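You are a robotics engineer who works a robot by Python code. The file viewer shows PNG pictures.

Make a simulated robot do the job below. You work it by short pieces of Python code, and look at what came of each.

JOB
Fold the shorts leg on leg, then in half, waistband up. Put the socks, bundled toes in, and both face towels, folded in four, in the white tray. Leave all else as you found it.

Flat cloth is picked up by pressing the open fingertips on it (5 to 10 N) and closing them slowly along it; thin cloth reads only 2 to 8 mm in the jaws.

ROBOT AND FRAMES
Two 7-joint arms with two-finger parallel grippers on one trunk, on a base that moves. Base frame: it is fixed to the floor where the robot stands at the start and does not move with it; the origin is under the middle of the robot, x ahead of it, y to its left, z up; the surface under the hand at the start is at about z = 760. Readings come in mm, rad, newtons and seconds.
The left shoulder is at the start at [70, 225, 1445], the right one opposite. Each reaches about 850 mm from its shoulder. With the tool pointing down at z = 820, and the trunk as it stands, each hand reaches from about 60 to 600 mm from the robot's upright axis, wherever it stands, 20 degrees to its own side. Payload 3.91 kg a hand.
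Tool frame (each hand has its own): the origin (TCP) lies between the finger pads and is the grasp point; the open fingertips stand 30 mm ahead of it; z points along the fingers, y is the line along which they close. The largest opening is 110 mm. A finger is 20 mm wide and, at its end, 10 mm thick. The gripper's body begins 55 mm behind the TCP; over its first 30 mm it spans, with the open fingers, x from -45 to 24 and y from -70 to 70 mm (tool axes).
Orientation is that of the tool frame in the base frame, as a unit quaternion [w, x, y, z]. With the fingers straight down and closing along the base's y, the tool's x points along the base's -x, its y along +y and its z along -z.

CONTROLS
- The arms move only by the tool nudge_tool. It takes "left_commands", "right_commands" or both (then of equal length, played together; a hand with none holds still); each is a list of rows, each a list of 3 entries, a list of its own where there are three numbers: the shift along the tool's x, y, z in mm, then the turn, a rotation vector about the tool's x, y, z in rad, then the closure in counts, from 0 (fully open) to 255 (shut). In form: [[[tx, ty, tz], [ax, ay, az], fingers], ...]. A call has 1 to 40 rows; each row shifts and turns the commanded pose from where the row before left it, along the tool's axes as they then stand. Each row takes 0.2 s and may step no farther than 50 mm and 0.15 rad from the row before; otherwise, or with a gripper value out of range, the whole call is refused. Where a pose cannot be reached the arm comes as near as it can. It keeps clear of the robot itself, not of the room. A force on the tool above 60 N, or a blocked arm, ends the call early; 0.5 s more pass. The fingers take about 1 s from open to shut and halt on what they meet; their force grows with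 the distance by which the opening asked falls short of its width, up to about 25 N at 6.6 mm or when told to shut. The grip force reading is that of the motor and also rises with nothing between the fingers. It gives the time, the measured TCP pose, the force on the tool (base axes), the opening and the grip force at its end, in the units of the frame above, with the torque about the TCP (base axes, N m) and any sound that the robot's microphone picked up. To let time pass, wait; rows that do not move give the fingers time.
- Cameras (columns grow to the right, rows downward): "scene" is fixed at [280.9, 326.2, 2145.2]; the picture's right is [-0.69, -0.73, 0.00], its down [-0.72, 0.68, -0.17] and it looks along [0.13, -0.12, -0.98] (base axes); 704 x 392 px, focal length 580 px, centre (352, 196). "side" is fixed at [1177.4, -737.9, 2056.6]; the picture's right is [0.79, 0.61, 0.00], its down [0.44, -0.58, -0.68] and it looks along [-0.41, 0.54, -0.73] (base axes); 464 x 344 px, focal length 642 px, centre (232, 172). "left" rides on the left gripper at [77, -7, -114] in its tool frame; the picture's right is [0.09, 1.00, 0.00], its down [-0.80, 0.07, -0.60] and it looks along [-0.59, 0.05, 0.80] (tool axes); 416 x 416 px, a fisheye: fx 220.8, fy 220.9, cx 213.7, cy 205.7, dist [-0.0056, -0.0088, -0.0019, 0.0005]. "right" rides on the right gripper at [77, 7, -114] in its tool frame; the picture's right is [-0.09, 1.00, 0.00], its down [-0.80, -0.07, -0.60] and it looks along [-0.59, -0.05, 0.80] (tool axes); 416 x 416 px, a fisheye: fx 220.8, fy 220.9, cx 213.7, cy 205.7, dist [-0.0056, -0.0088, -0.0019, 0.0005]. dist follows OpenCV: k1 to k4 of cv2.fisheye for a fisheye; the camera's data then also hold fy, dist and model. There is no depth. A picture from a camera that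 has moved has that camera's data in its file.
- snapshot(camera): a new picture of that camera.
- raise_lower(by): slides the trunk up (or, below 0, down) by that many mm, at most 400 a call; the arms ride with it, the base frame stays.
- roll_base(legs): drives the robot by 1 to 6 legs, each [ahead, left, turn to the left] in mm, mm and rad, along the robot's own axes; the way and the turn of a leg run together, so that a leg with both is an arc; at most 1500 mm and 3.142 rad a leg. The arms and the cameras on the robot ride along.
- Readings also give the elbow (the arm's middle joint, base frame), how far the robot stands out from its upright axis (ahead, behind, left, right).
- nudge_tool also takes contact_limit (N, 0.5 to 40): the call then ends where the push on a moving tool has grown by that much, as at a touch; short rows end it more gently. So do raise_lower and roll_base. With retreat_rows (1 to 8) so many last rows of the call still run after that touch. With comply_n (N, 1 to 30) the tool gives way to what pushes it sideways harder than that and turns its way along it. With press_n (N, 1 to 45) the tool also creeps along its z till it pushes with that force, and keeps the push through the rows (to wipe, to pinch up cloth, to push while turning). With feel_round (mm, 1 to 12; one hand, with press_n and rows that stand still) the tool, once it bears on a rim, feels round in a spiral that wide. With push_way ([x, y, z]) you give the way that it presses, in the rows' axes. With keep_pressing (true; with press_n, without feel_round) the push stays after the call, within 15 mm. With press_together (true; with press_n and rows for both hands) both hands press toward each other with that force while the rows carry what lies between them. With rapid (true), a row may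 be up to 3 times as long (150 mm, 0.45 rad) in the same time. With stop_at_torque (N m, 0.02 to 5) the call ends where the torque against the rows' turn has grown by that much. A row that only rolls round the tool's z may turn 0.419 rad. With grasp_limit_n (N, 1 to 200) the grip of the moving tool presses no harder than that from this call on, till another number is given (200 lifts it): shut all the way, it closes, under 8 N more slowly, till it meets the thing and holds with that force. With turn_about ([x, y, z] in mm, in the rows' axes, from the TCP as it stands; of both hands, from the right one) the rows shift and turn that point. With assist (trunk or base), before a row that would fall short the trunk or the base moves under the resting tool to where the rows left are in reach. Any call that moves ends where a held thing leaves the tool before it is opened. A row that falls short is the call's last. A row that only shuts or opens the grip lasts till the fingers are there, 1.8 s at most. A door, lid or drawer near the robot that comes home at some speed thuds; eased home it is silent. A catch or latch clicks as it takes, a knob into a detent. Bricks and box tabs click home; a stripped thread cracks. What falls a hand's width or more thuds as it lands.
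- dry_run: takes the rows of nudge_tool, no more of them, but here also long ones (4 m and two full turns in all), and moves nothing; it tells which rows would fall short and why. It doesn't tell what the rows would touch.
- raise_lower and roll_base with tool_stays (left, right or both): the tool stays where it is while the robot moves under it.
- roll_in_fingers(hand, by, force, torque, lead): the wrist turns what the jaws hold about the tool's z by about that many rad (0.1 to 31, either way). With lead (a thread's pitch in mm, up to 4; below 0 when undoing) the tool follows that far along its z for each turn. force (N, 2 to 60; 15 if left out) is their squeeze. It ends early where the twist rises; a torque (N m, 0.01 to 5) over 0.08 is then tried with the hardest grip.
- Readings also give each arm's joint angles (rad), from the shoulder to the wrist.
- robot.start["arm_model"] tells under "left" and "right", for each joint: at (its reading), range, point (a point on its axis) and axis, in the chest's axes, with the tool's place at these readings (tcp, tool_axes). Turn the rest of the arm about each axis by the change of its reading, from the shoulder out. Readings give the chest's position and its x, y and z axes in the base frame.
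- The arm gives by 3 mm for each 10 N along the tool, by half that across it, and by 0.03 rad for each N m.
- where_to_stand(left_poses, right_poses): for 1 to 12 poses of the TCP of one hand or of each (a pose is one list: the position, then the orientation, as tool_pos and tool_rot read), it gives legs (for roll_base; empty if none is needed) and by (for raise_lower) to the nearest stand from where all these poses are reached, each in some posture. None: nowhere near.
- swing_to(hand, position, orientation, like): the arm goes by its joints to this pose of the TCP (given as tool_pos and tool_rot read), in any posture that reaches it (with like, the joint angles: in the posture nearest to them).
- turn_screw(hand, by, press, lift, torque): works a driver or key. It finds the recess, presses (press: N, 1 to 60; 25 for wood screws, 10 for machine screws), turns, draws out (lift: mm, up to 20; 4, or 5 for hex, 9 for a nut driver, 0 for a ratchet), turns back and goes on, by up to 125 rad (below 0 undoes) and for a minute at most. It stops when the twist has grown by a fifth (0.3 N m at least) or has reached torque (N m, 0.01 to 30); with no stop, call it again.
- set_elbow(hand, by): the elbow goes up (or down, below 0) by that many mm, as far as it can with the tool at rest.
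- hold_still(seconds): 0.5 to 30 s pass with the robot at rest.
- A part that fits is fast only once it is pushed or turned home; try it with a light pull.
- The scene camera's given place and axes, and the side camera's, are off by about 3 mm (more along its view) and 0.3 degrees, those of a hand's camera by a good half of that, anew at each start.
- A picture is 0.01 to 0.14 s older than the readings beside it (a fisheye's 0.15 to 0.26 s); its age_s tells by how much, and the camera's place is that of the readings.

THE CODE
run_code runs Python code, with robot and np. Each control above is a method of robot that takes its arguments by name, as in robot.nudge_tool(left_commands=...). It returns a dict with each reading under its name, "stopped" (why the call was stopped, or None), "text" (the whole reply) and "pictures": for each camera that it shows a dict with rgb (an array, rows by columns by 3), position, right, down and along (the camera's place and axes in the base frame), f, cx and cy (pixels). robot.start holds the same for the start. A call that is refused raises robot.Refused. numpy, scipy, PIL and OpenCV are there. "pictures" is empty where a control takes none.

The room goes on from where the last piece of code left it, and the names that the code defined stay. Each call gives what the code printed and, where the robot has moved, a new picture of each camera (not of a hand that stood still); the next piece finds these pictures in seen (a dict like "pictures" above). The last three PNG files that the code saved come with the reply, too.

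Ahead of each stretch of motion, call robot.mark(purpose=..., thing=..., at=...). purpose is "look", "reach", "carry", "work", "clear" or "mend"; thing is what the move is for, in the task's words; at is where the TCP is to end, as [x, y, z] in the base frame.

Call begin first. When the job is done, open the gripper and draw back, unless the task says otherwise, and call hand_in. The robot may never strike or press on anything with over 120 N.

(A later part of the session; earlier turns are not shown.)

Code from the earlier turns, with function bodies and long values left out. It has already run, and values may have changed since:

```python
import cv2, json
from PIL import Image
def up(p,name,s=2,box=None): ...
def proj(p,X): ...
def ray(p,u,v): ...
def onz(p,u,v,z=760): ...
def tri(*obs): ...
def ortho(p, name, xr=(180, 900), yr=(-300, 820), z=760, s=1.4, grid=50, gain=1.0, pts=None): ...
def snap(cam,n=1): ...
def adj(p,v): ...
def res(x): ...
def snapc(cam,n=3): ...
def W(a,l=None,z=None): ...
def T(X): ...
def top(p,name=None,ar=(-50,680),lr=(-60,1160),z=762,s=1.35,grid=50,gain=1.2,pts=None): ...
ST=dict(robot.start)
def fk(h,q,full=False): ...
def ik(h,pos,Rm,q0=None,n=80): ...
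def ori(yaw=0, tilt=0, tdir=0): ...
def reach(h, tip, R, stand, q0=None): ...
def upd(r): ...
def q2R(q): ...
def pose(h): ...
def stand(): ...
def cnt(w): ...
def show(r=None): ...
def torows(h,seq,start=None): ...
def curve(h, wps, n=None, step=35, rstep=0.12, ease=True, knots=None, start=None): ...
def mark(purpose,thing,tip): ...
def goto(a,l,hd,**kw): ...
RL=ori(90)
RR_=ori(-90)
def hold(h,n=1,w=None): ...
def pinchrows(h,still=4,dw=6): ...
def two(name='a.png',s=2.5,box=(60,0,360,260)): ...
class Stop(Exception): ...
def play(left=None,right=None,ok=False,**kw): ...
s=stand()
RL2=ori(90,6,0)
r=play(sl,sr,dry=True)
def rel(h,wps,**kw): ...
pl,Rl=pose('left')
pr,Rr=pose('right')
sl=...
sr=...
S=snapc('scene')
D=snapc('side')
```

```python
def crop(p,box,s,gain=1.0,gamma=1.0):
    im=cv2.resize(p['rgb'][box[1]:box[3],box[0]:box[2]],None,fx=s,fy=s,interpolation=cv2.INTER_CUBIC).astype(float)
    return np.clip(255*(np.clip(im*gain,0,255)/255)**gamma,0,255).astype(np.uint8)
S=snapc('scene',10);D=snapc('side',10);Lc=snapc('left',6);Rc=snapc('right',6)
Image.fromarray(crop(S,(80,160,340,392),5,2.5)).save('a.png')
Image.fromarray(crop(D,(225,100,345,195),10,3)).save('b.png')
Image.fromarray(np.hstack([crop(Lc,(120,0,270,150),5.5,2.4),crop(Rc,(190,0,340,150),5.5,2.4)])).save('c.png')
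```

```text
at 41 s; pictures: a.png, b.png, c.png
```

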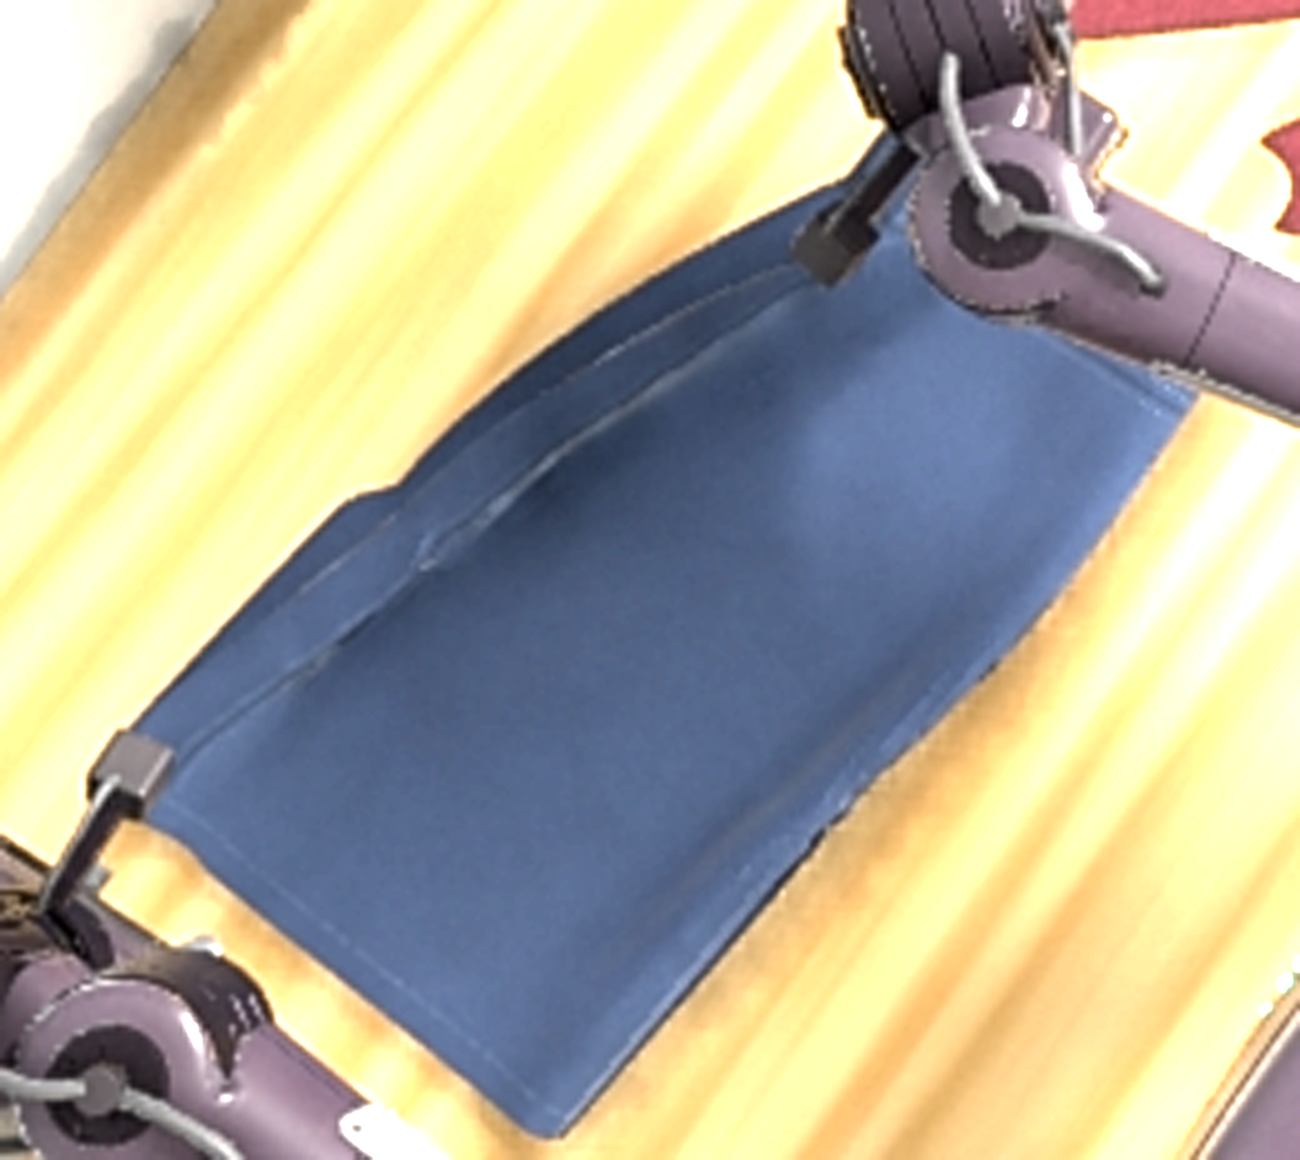

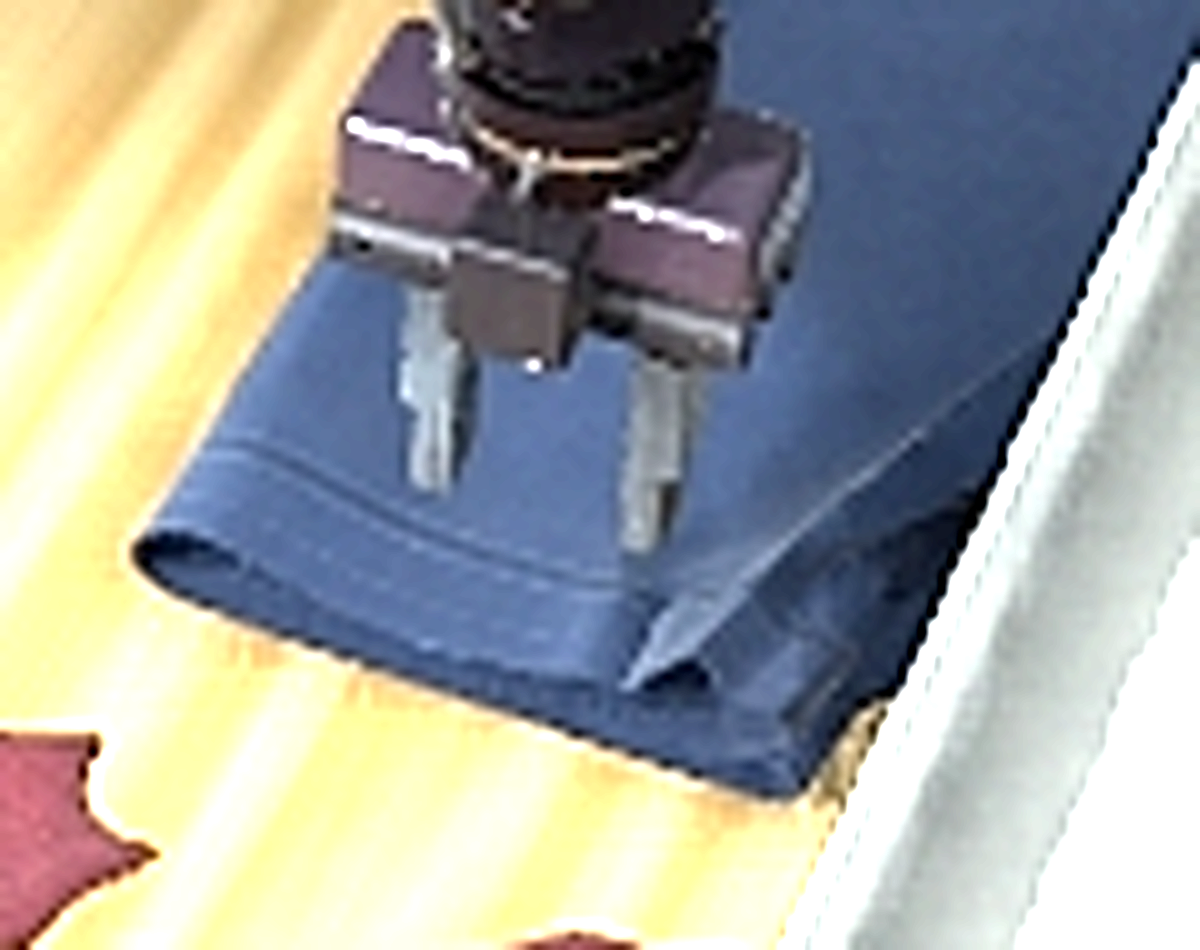

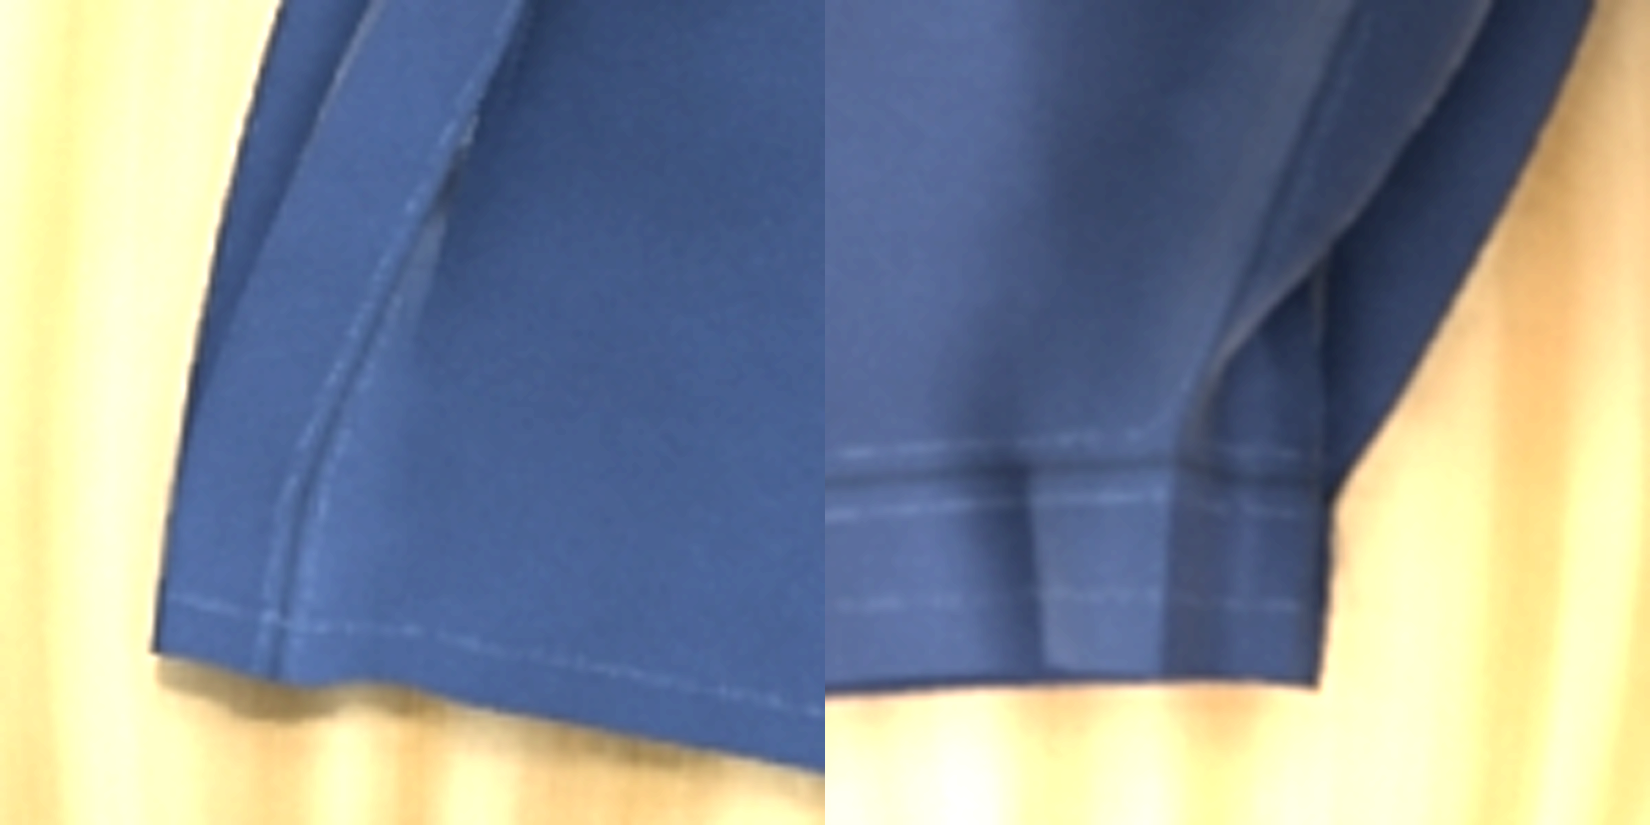

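```python
def Tt(*obs):
    X,e=tri(*obs); return T(X).round(1),e
def Tz(p,u,v,z=762): return T(onz(p,u,v,z)).round(1)
# waist ridge tip
print(Tt((D,225+625/10,100+687/10),(Rc,190+(1162-825)/5.5,668/5.5)))
print('top waist crease',Tt((D,225+785/10,100+720/10),(Rc,190+(1318-825)/5.5,665/5.5)))
# ridge seen in scene, projected for trial heights into the hand cameras
sp=[(178,762),(250,708),(340,643),(420,568),(500,505),(560,455),(680,375),(790,298)]
ims=[]
for cam,box in((Lc,(120,0,270,150)),(Rc,(190,0,340,150))):
    im=crop(cam,box,5.5,2.4).copy()
    for z,c in((770,(255,0,0)),(780,(255,255,0)),(790,(0,255,0))):
        for u,v in sp:
            q=(proj(cam,onz(S,80+u/5,160+v/5,z))-box[:2])*5.5; cv2.circle(im,(int(q[0]),int(q[1])),4,c,-1)
    ims.append(im)
Image.fromarray(np.hstack(ims)).save('a.png')
for u,v in sp: print(Tz(S,80+u/5,160+v/5,780))
print('hem',[Tz(Lc,120+u/5.5,v/5.5,776) for u,v in((270,678),(290,540),(335,390),(420,220))], Tz(Lc,120+155/5.5,650/5.5,770))
print('waist',[Tz(Rc,190+(u-825)/5.5,v/5.5,783) for u,v in((1162,668),(1172,470),(1220,340),(1290,160))])
```

```text
(array([334.1, 445.7, 783.1]), [9.5, 9.5])
top waist crease (array([371.1, 448.1, 784. ]), [2.0, 2.0])
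[481.4 873.4 780. ]
[468.2 835.5 780. ]
[450.9 788.7 780. ]
[440.2 740.4 780. ]
[426.1 696.2 780. ]
[416.1 661.8 780. ]
[390.6 600.1 780. ]
[368.1 541.7 780. ]
hem [array([484.4, 907.3, 776. ]), array([480.6, 874.9, 776. ]), array([472.2, 840.9, 776. ]), array([457.1, 802.4, 776. ])] [514.8 903.5 770. ]
waist [array([343.2, 448.7, 783. ]), array([346.3, 486.4, 783. ]), array([355.9, 510.6, 783. ]), array([370.4, 545.7, 783. ])]
at 41 s; pictures: a.png
```

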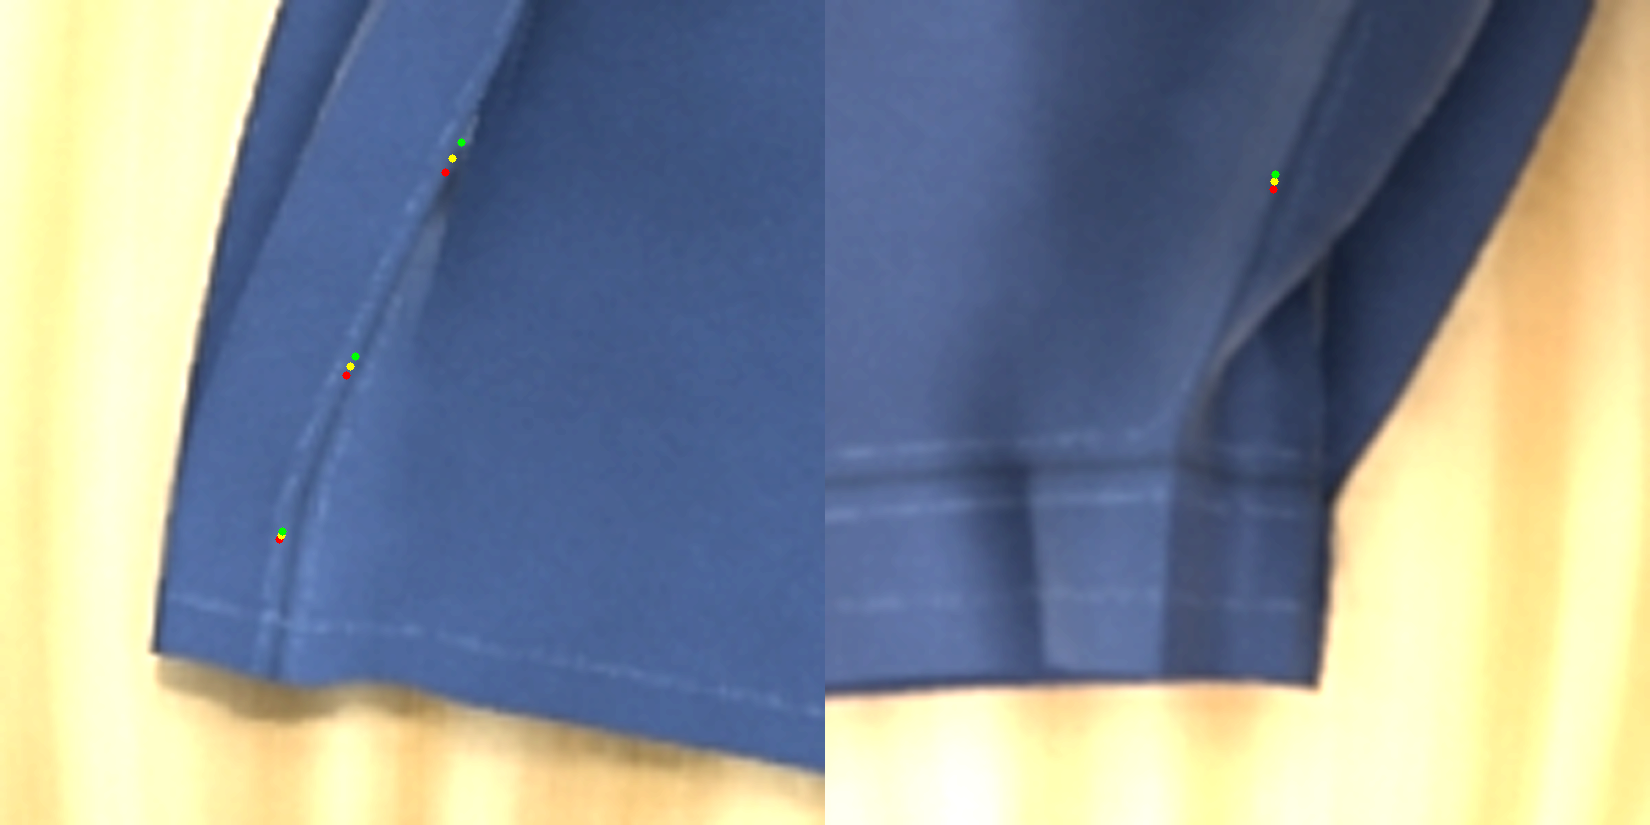

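```python
s=stand()
for tip in ((240,840,1015),(260,840,1010),(280,840,1005)):
    print(tip,[(t,round(reach('left',tip,ori(85,t,0),s,ST['left_joint angles'])[1])) for t in (-10,0,10,20,30)])
mark('mend','shorts',(468,830,775))
RL=ori(80,3,0); RR_=ori(-100)
sl=curve('left',[((462,838,825),RL,38),((468,830,775),RL,38)],n=9); sr=curve('right',[((346,495,825),RR_,38),((352,501,778),RR_,38)],n=9)
play(sl,sr)
two('b.png',box=(110,40,310,240),s=4)
play(hold('left',1,18)+hold('left',3,0),hold('right',1,18)+hold('right',3,0))
two(box=(110,40,310,240),s=4)
```

```text
(240, 840, 1015) [(-10, 86), (0, 33), (10, 0), (20, 0), (30, 0)]
(260, 840, 1010) [(-10, 78), (0, 28), (10, 0), (20, 0), (30, 0)]
(280, 840, 1005) [(-10, 117), (0, 22), (10, 0), (20, 0), (30, 0)]
stopped: None ["left joints allow a turn about the tool's z of: [5.236, -2.269]", "right joints allow a turn about the tool's z of: [0.0, -6.283]", 'stops so far: 1']
left tip [468.9 829.6 774.4] z [ 0.05 -0.01 -1.  ] x [-0.17 -0.99 -0.  ] w 37.6 gf 0.2 F [0.8 0.2 1.2] elb [ 133.  853. 1157.] q [ 0.63 -0.12 -0.01  0.53  0.2  -1.1   1.28]
right tip [351.6 500.5 777.9] z [-0.  0. -1.] x [0.17 0.99 0.  ] w 37.2 gf 0.0 F [ 0.7  0.4 -0.5] elb [  12.  486. 1096.] q [ 0.16 -0.16 -0.09  1.18  0.59 -1.32  1.3 ]
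stand [-128.3  662.6    0.5 1385. ] t 43.4
stopped: None ["left joints allow a turn about the tool's z of: [5.236, -2.269]", "right joints allow a turn about the tool's z of: [0.0, -6.283]", 'stops so far: 1']
left tip [468.7 829.5 774.1] z [ 0.05 -0.   -1.  ] x [-0.17 -0.99 -0.01] w 2.0 gf 24.5 F [ 0.2 -0.   0.7] elb [ 132.  852. 1156.] q [ 0.63 -0.12 -0.01  0.54  0.21 -1.1   1.28]
right tip [352.1 500.1 777.6] z [-0.   -0.01 -1.  ] x [ 0.17  0.99 -0.01] w 2.6 gf 23.0 F [ 1.3  1.4 -2.3] elb [  12.  486. 1096.] q [ 0.16 -0.15 -0.1   1.18  0.59 -1.32  1.3 ]
stand [-128.3  662.6    0.5 1385. ] t 45.4
at 45 s; pictures: scene, right, left, side, b.png, a.png
```

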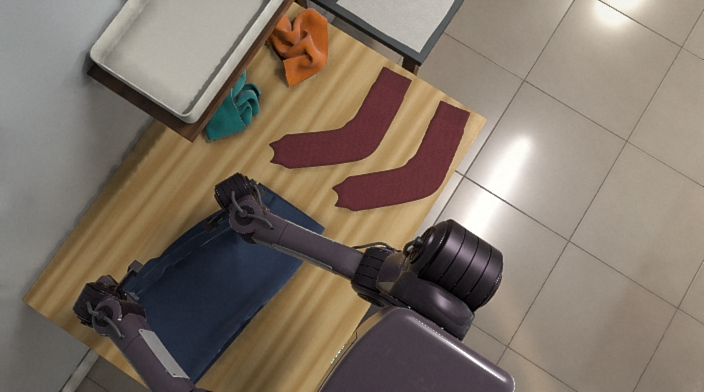

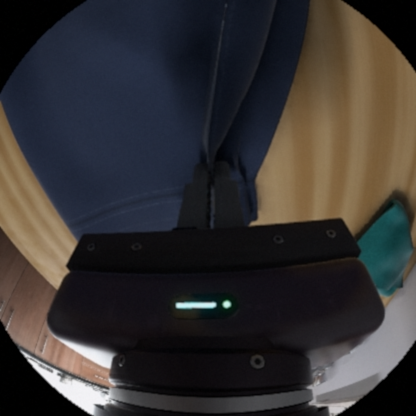

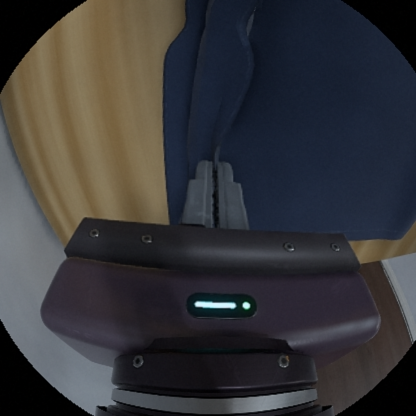

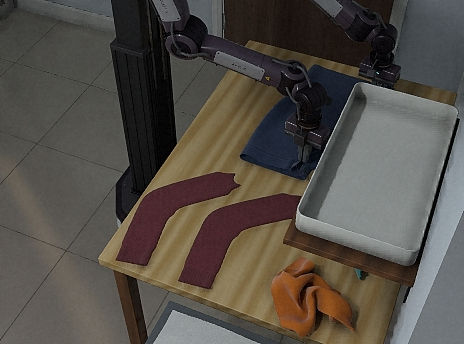

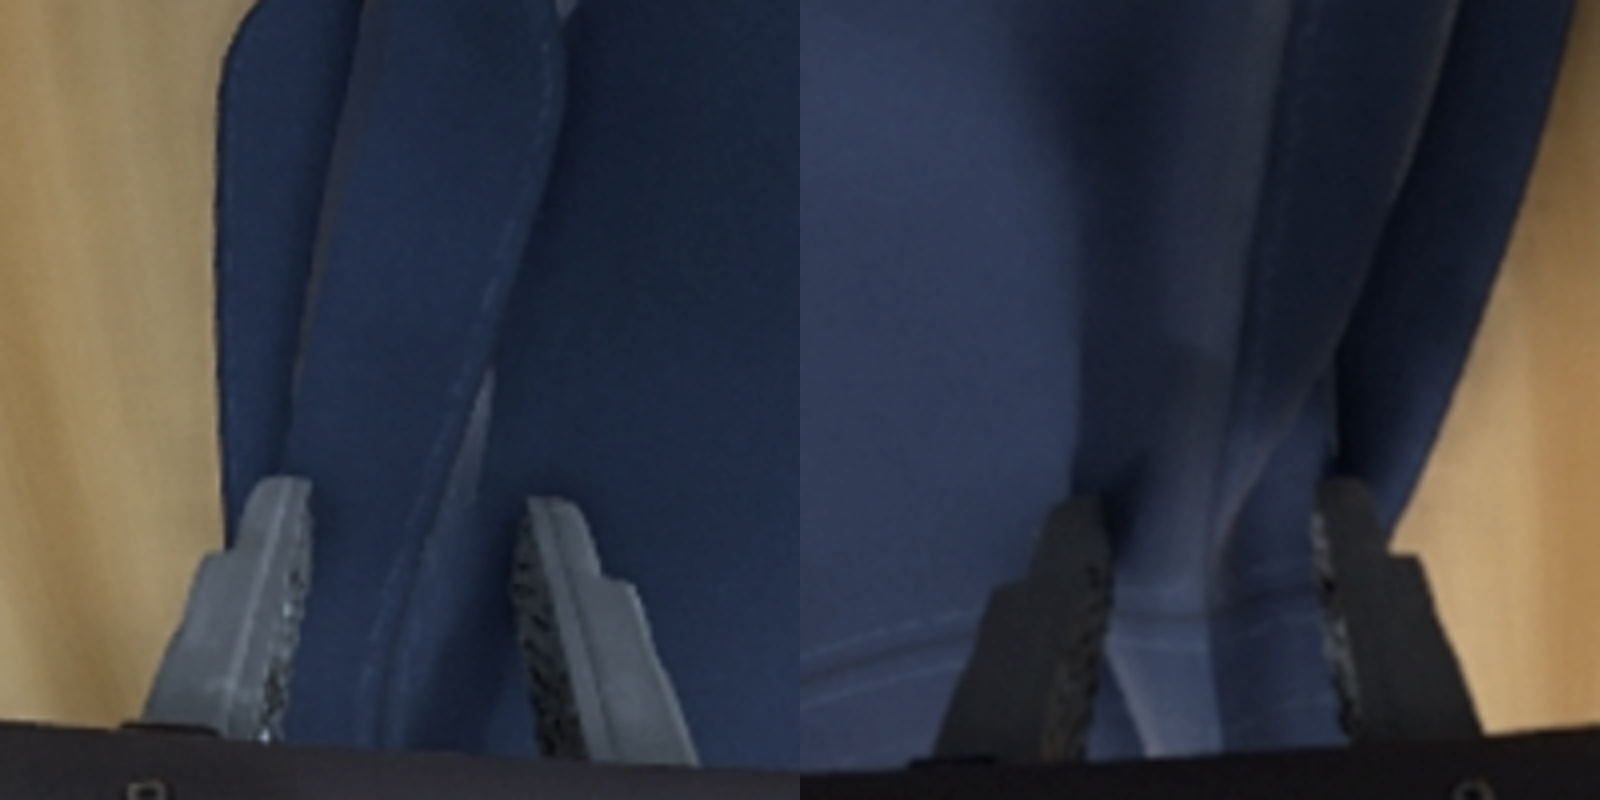

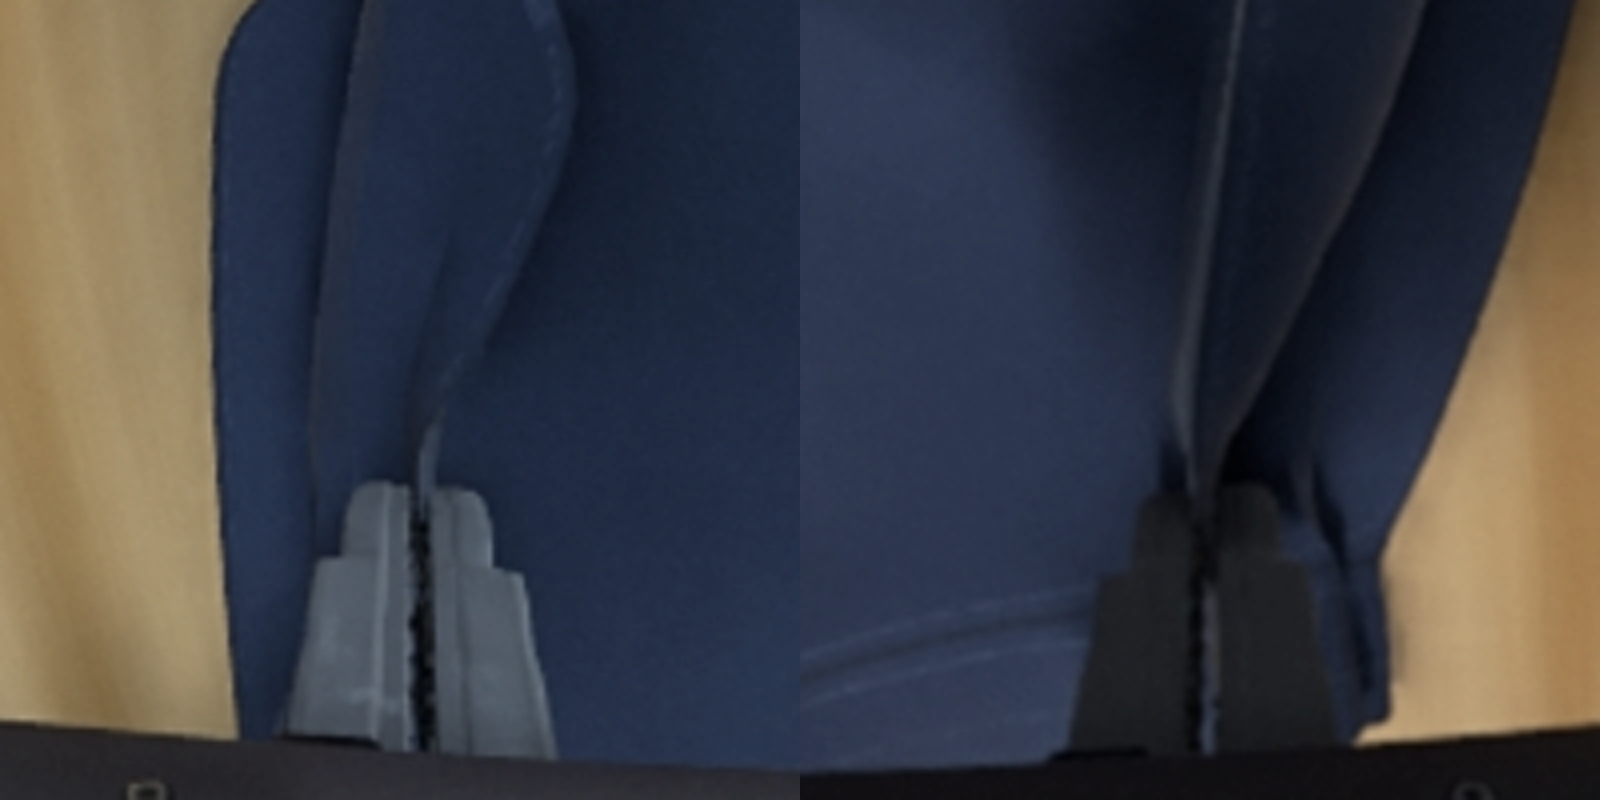

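```python
sl=curve('left',[((452,832,840),ori(82,5,0),0),((370,836,945),ori(86,12,0),0),((238,840,1008),ori(88,18,0),0)],n=16); sr=curve('right',[((342,501,830),None,0),((292,503,895),ori(-96),0),((212,506,930),ori(-93),0)],n=16,knots=[0,.21,.6,1])
r=play(sl,sr,dry=True)
def look2(ar=(0,680),lr=(380,1000),s=1.35):
    global S,D
    S=snapc('scene'); D=snapc('side'); Image.fromarray(np.hstack([top(S,None,lr=lr,ar=ar,s=s,gain=1.4),top(D,None,lr=lr,ar=ar,s=s,gain=1.8)])).save('b.png')
if 'every row' in r['text']:
    play(sl,sr); look2(); two(box=(0,0,416,260),s=2)
```

```text
DRY 16 every row is in reach
stopped: None ["left joints allow a turn about the tool's z of: [4.363, -1.745]", "right joints allow a turn about the tool's z of: [1.745, -1.222]", 'stops so far: 1']
left tip [ 238.9  840.4 1008.8] z [ 0.3  -0.   -0.95] x [-0.04 -1.   -0.01] w 2.0 gf 25.3 F [ 1.7  0.3 -1.5] elb [-129.  994. 1112.] q [-0.31  0.39 -0.42  2.37  0.54 -1.67  1.55]
right tip [213.1 506.4 930.1] z [-0.  0. -1.] x [0.05 1.   0.  ] w 2.6 gf 23.1 F [ 2.4  0.  -1. ] elb [ -87.  348. 1100.] q [-0.17  0.34 -0.55  2.08  0.82 -1.84  1.44]
stand [-128.3  662.6    0.5 1384.7] t 49.2
at 51 s; pictures: scene, right, left, side, b.png, a.png
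```

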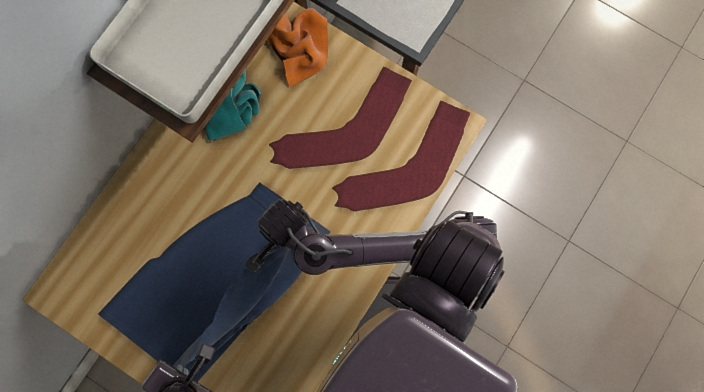

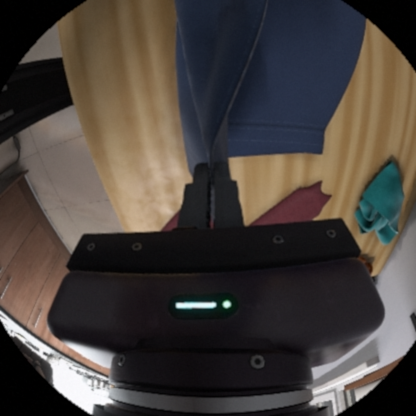

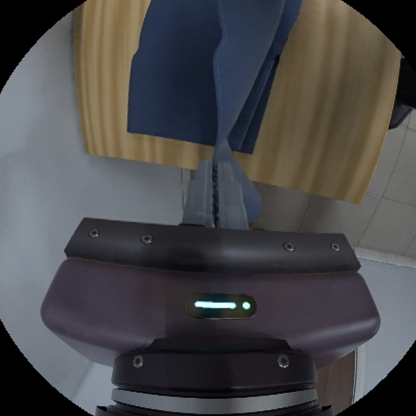

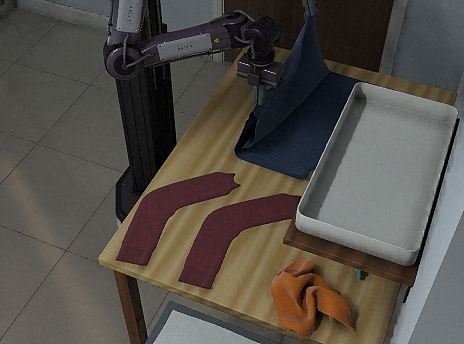

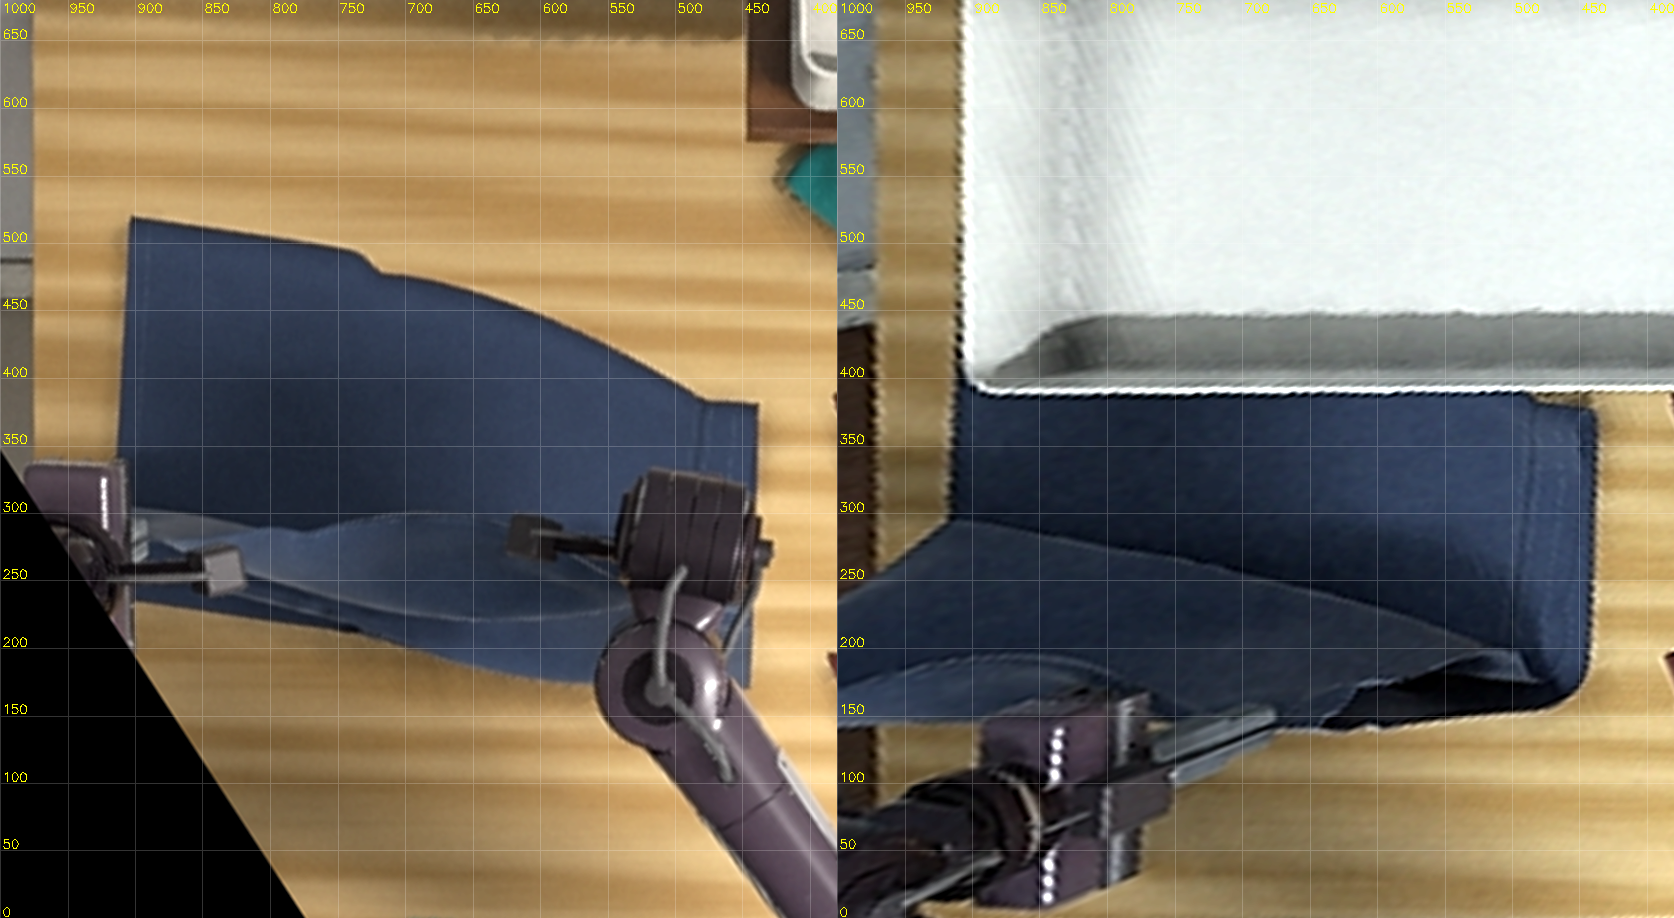

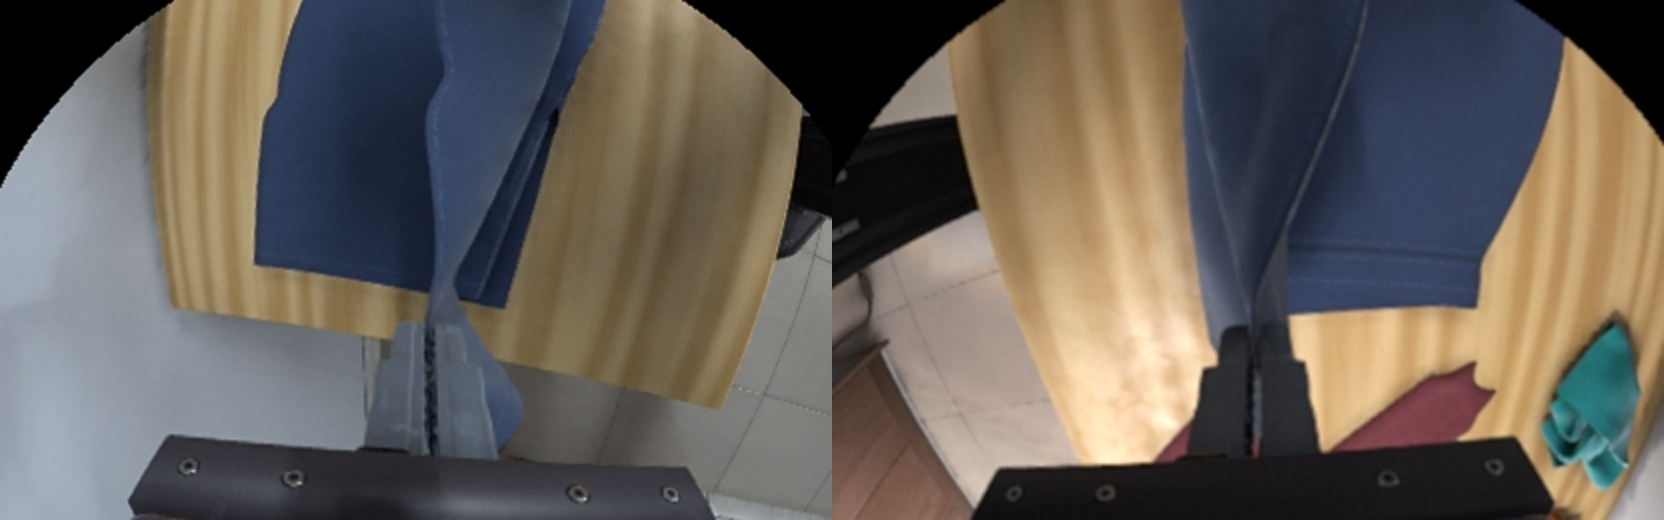

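```python
sl=curve('left',[((222,840,1046),ori(88,27,0),0)],n=4); sr=curve('right',[((205,508,945),ori(-93,3,0),0)],n=4)
r=play(sl,sr,dry=True)
if 'every row' in r['text']:
    play(sl,sr); look2(); two(box=(0,0,416,260),s=2)
```

```text
DRY 4 left hand would fall short: row 4 (row 4: joint 4 at its end (1 is at the shoulder); short by 5.0 mm and 0.017 rad; another posture of the arm reaches the last pose; with assist the robot looks for a place from which the rows are in reach)
at 51 s; pictures: scene, side
```

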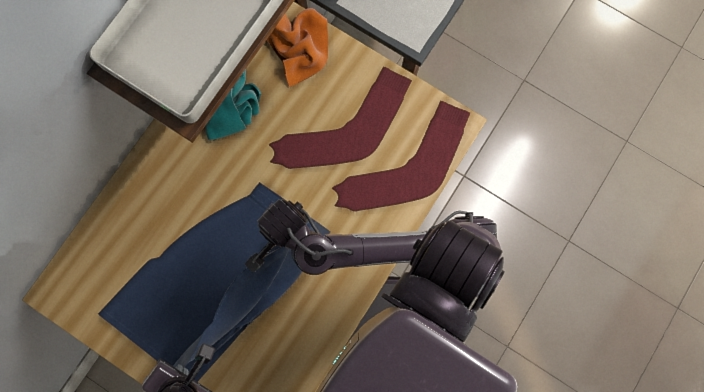

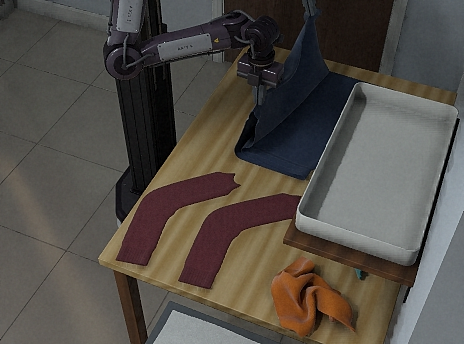

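```python
sl=curve('left',[((228,840,1044),ori(88,22,0),0)],n=4); sr=curve('right',[((207,508,945),ori(-93,2,0),0)],n=4)
r=play(sl,sr,dry=True)
if 'every row' in r['text']:
    play(sl,sr); look2(); two(box=(0,0,416,260),s=2)
```

```text
DRY 4 every row is in reach
stopped: None ["left joints allow a turn about the tool's z of: [4.887, -1.396]", "right joints allow a turn about the tool's z of: [1.745, -1.222]", 'stops so far: 1']
left tip [ 227.2  840.  1044.2] z [ 0.38  0.   -0.92] x [-0.03 -1.   -0.01] w 2.0 gf 25.2 F [ 1.2  0.5 -2.8] elb [-131. 1030. 1130.] q [-0.33  0.52 -0.46  2.51  0.53 -1.65  1.69]
right tip [205.7 508.1 945.7] z [ 0.03  0.   -1.  ] x [0.06 1.   0.01] w 2.6 gf 23.0 F [ 1.8 -0.1 -3.1] elb [ -90.  333. 1105.] q [-0.18  0.39 -0.59  2.16  0.82 -1.84  1.5 ]
stand [-128.3  662.6    0.5 1384.7] t 52.4
at 54 s; pictures: scene, right, left, side, b.png, a.png
```

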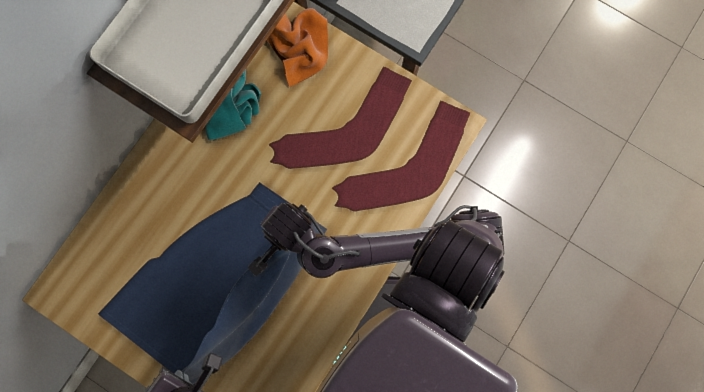

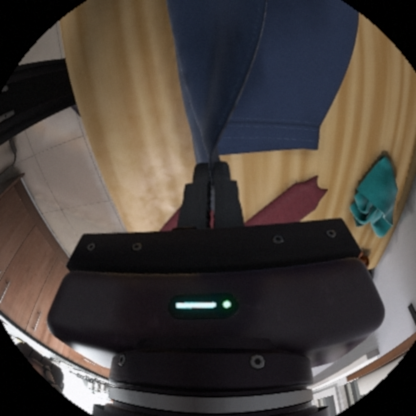

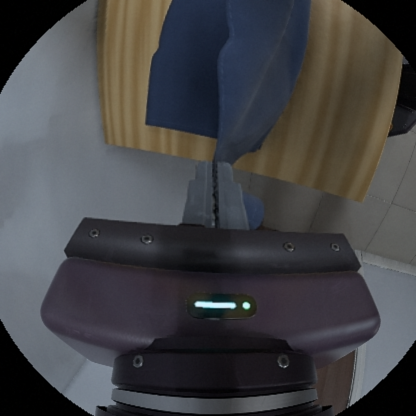

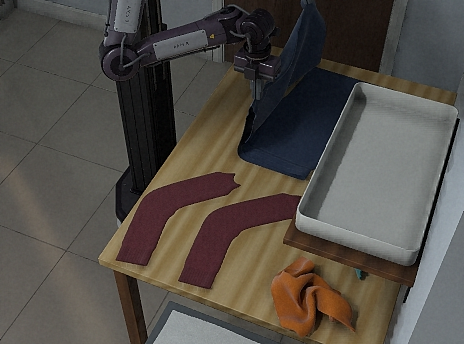

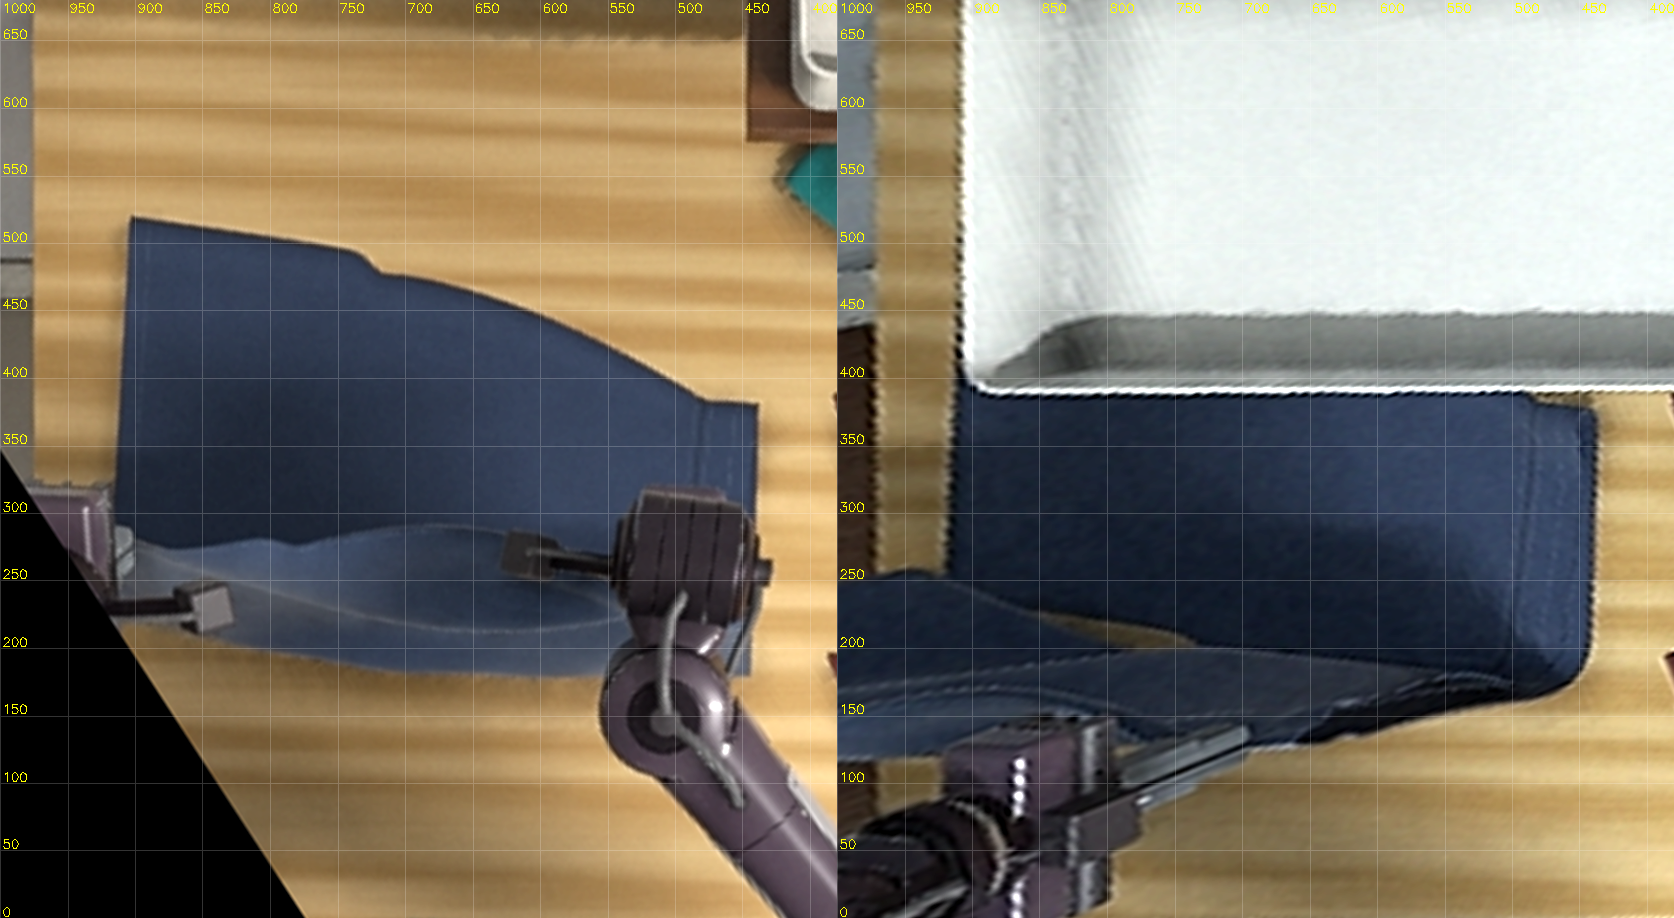

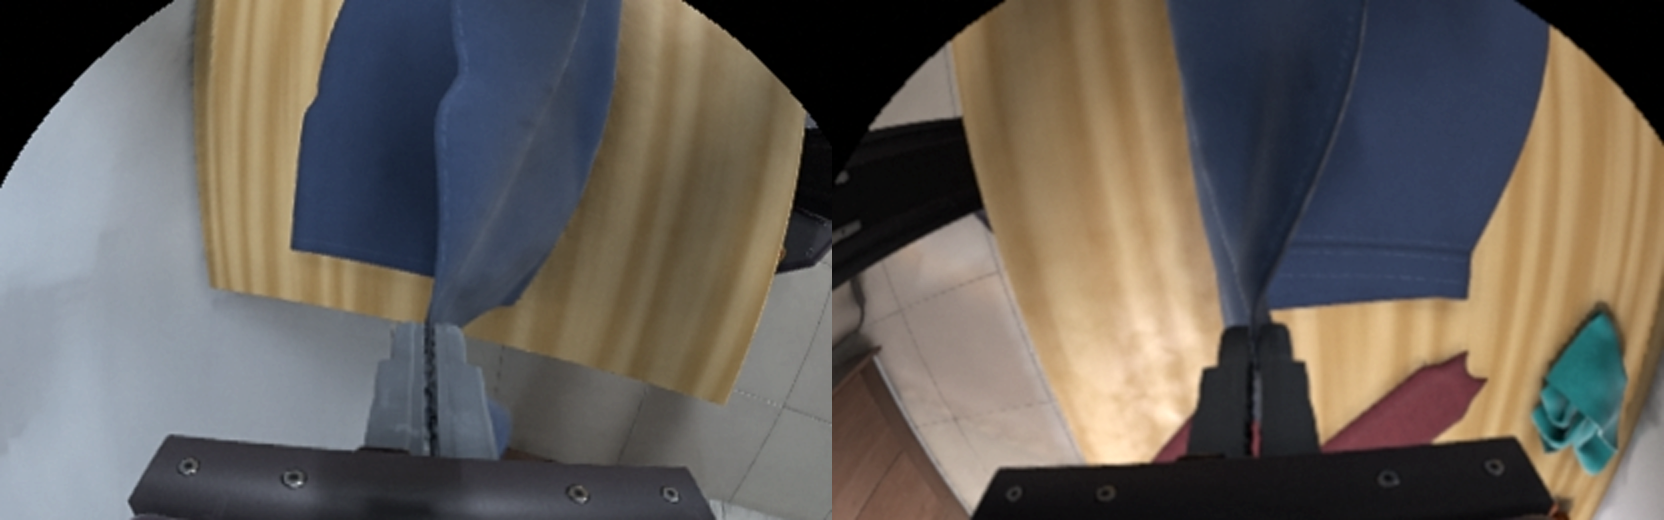

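```python
sl=curve('left',[((200,836,1018),ori(88,12,0),0),((225,833,1008),ori(88,11,0),0),((310,830,975),ori(87,7,0),0),((405,828,893),ori(85,3,0),0),((470,827,822),ori(83,2,0),0),((494,827,779),ori(82,4,0),0)],n=22,knots=[0,.14,.24,.44,.68,.87,1])
sr=curve('right',[((205,505,930),ori(-93,1,0),0),((212,503,928),ori(-93),0),((255,500,905),ori(-94),0),((315,498,853),ori(-96),0),((362,497,808),ori(-98),0),((378,497,782),ori(-99),0)],n=22,knots=[0,.14,.24,.44,.68,.87,1])
r=play(sl,sr,dry=True)
if 'every row' in r['text']:
    play(sl,sr); look2(); two(box=(0,0,416,260),s=2)
```

```text
DRY 22 left hand would fall short: row 22 (row 22: the arm is stretched; short by 3.0 mm and 0.0 rad; the last pose is in reach with the trunk moved by -100.0 mm; with assist the robot looks for a place from which the rows are in reach)
at 55 s; pictures: scene, side
```

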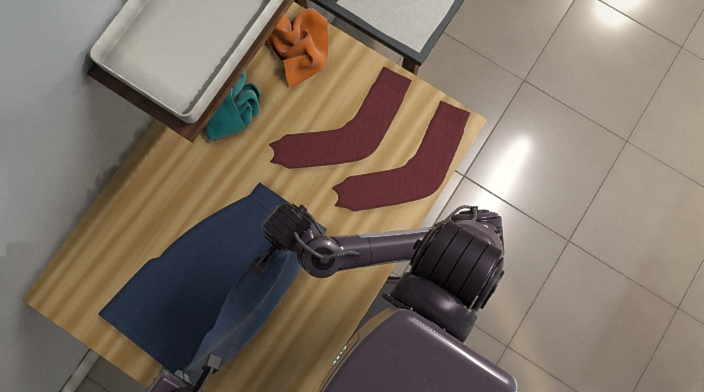

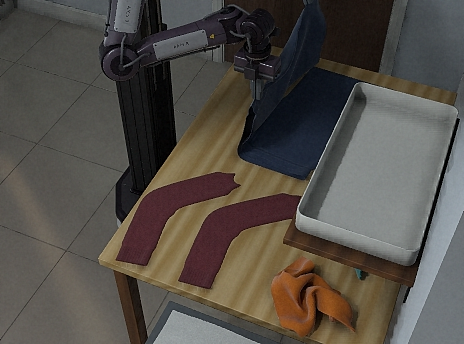

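```python
def go(left=None,right=None,**kw):
    r=play(left,right,dry=True)
    if 'every row' not in r['text']: raise Stop('dry')
    return play(left,right,**kw)
sl=curve('left',[((200,836,1018),ori(88,12,0),0),((225,833,1008),ori(88,11,0),0),((310,830,975),ori(87,7,0),0),((405,828,893),ori(85,5,0),0),((470,827,822),ori(83,6,0),0),((494,827,780),ori(82,8,0),0)],n=22,knots=[0,.14,.24,.44,.68,.87,1])
go(sl,sr); look2(); two(box=(0,0,416,260),s=2)
```

```text
DRY 22 every row is in reach
stopped: None ["left joints allow a turn about the tool's z of: [5.236, -2.094]", "right joints allow a turn about the tool's z of: [0.0, -6.283]", 'stops so far: 1']
left tip [494.4 828.2 780.2] z [ 0.14  0.   -0.99] x [-0.13 -0.99 -0.02] w 2.0 gf 24.9 F [0.7 0.7 1.5] elb [ 142.  851. 1165.] q [ 0.67 -0.13 -0.    0.48  0.21 -1.    1.32]
right tip [379.7 496.8 782.6] z [ 0.01 -0.01 -1.  ] x [ 0.15  0.99 -0.01] w 2.4 gf 22.8 F [ 1.8  0.1 -0.3] elb [  36.  484. 1103.] q [ 0.25 -0.15 -0.08  1.1   0.55 -1.31  1.31]
stand [-128.3  662.6    0.5 1384.9] t 60.3
at 60 s; pictures: scene, right, left, side, b.png, a.png
```

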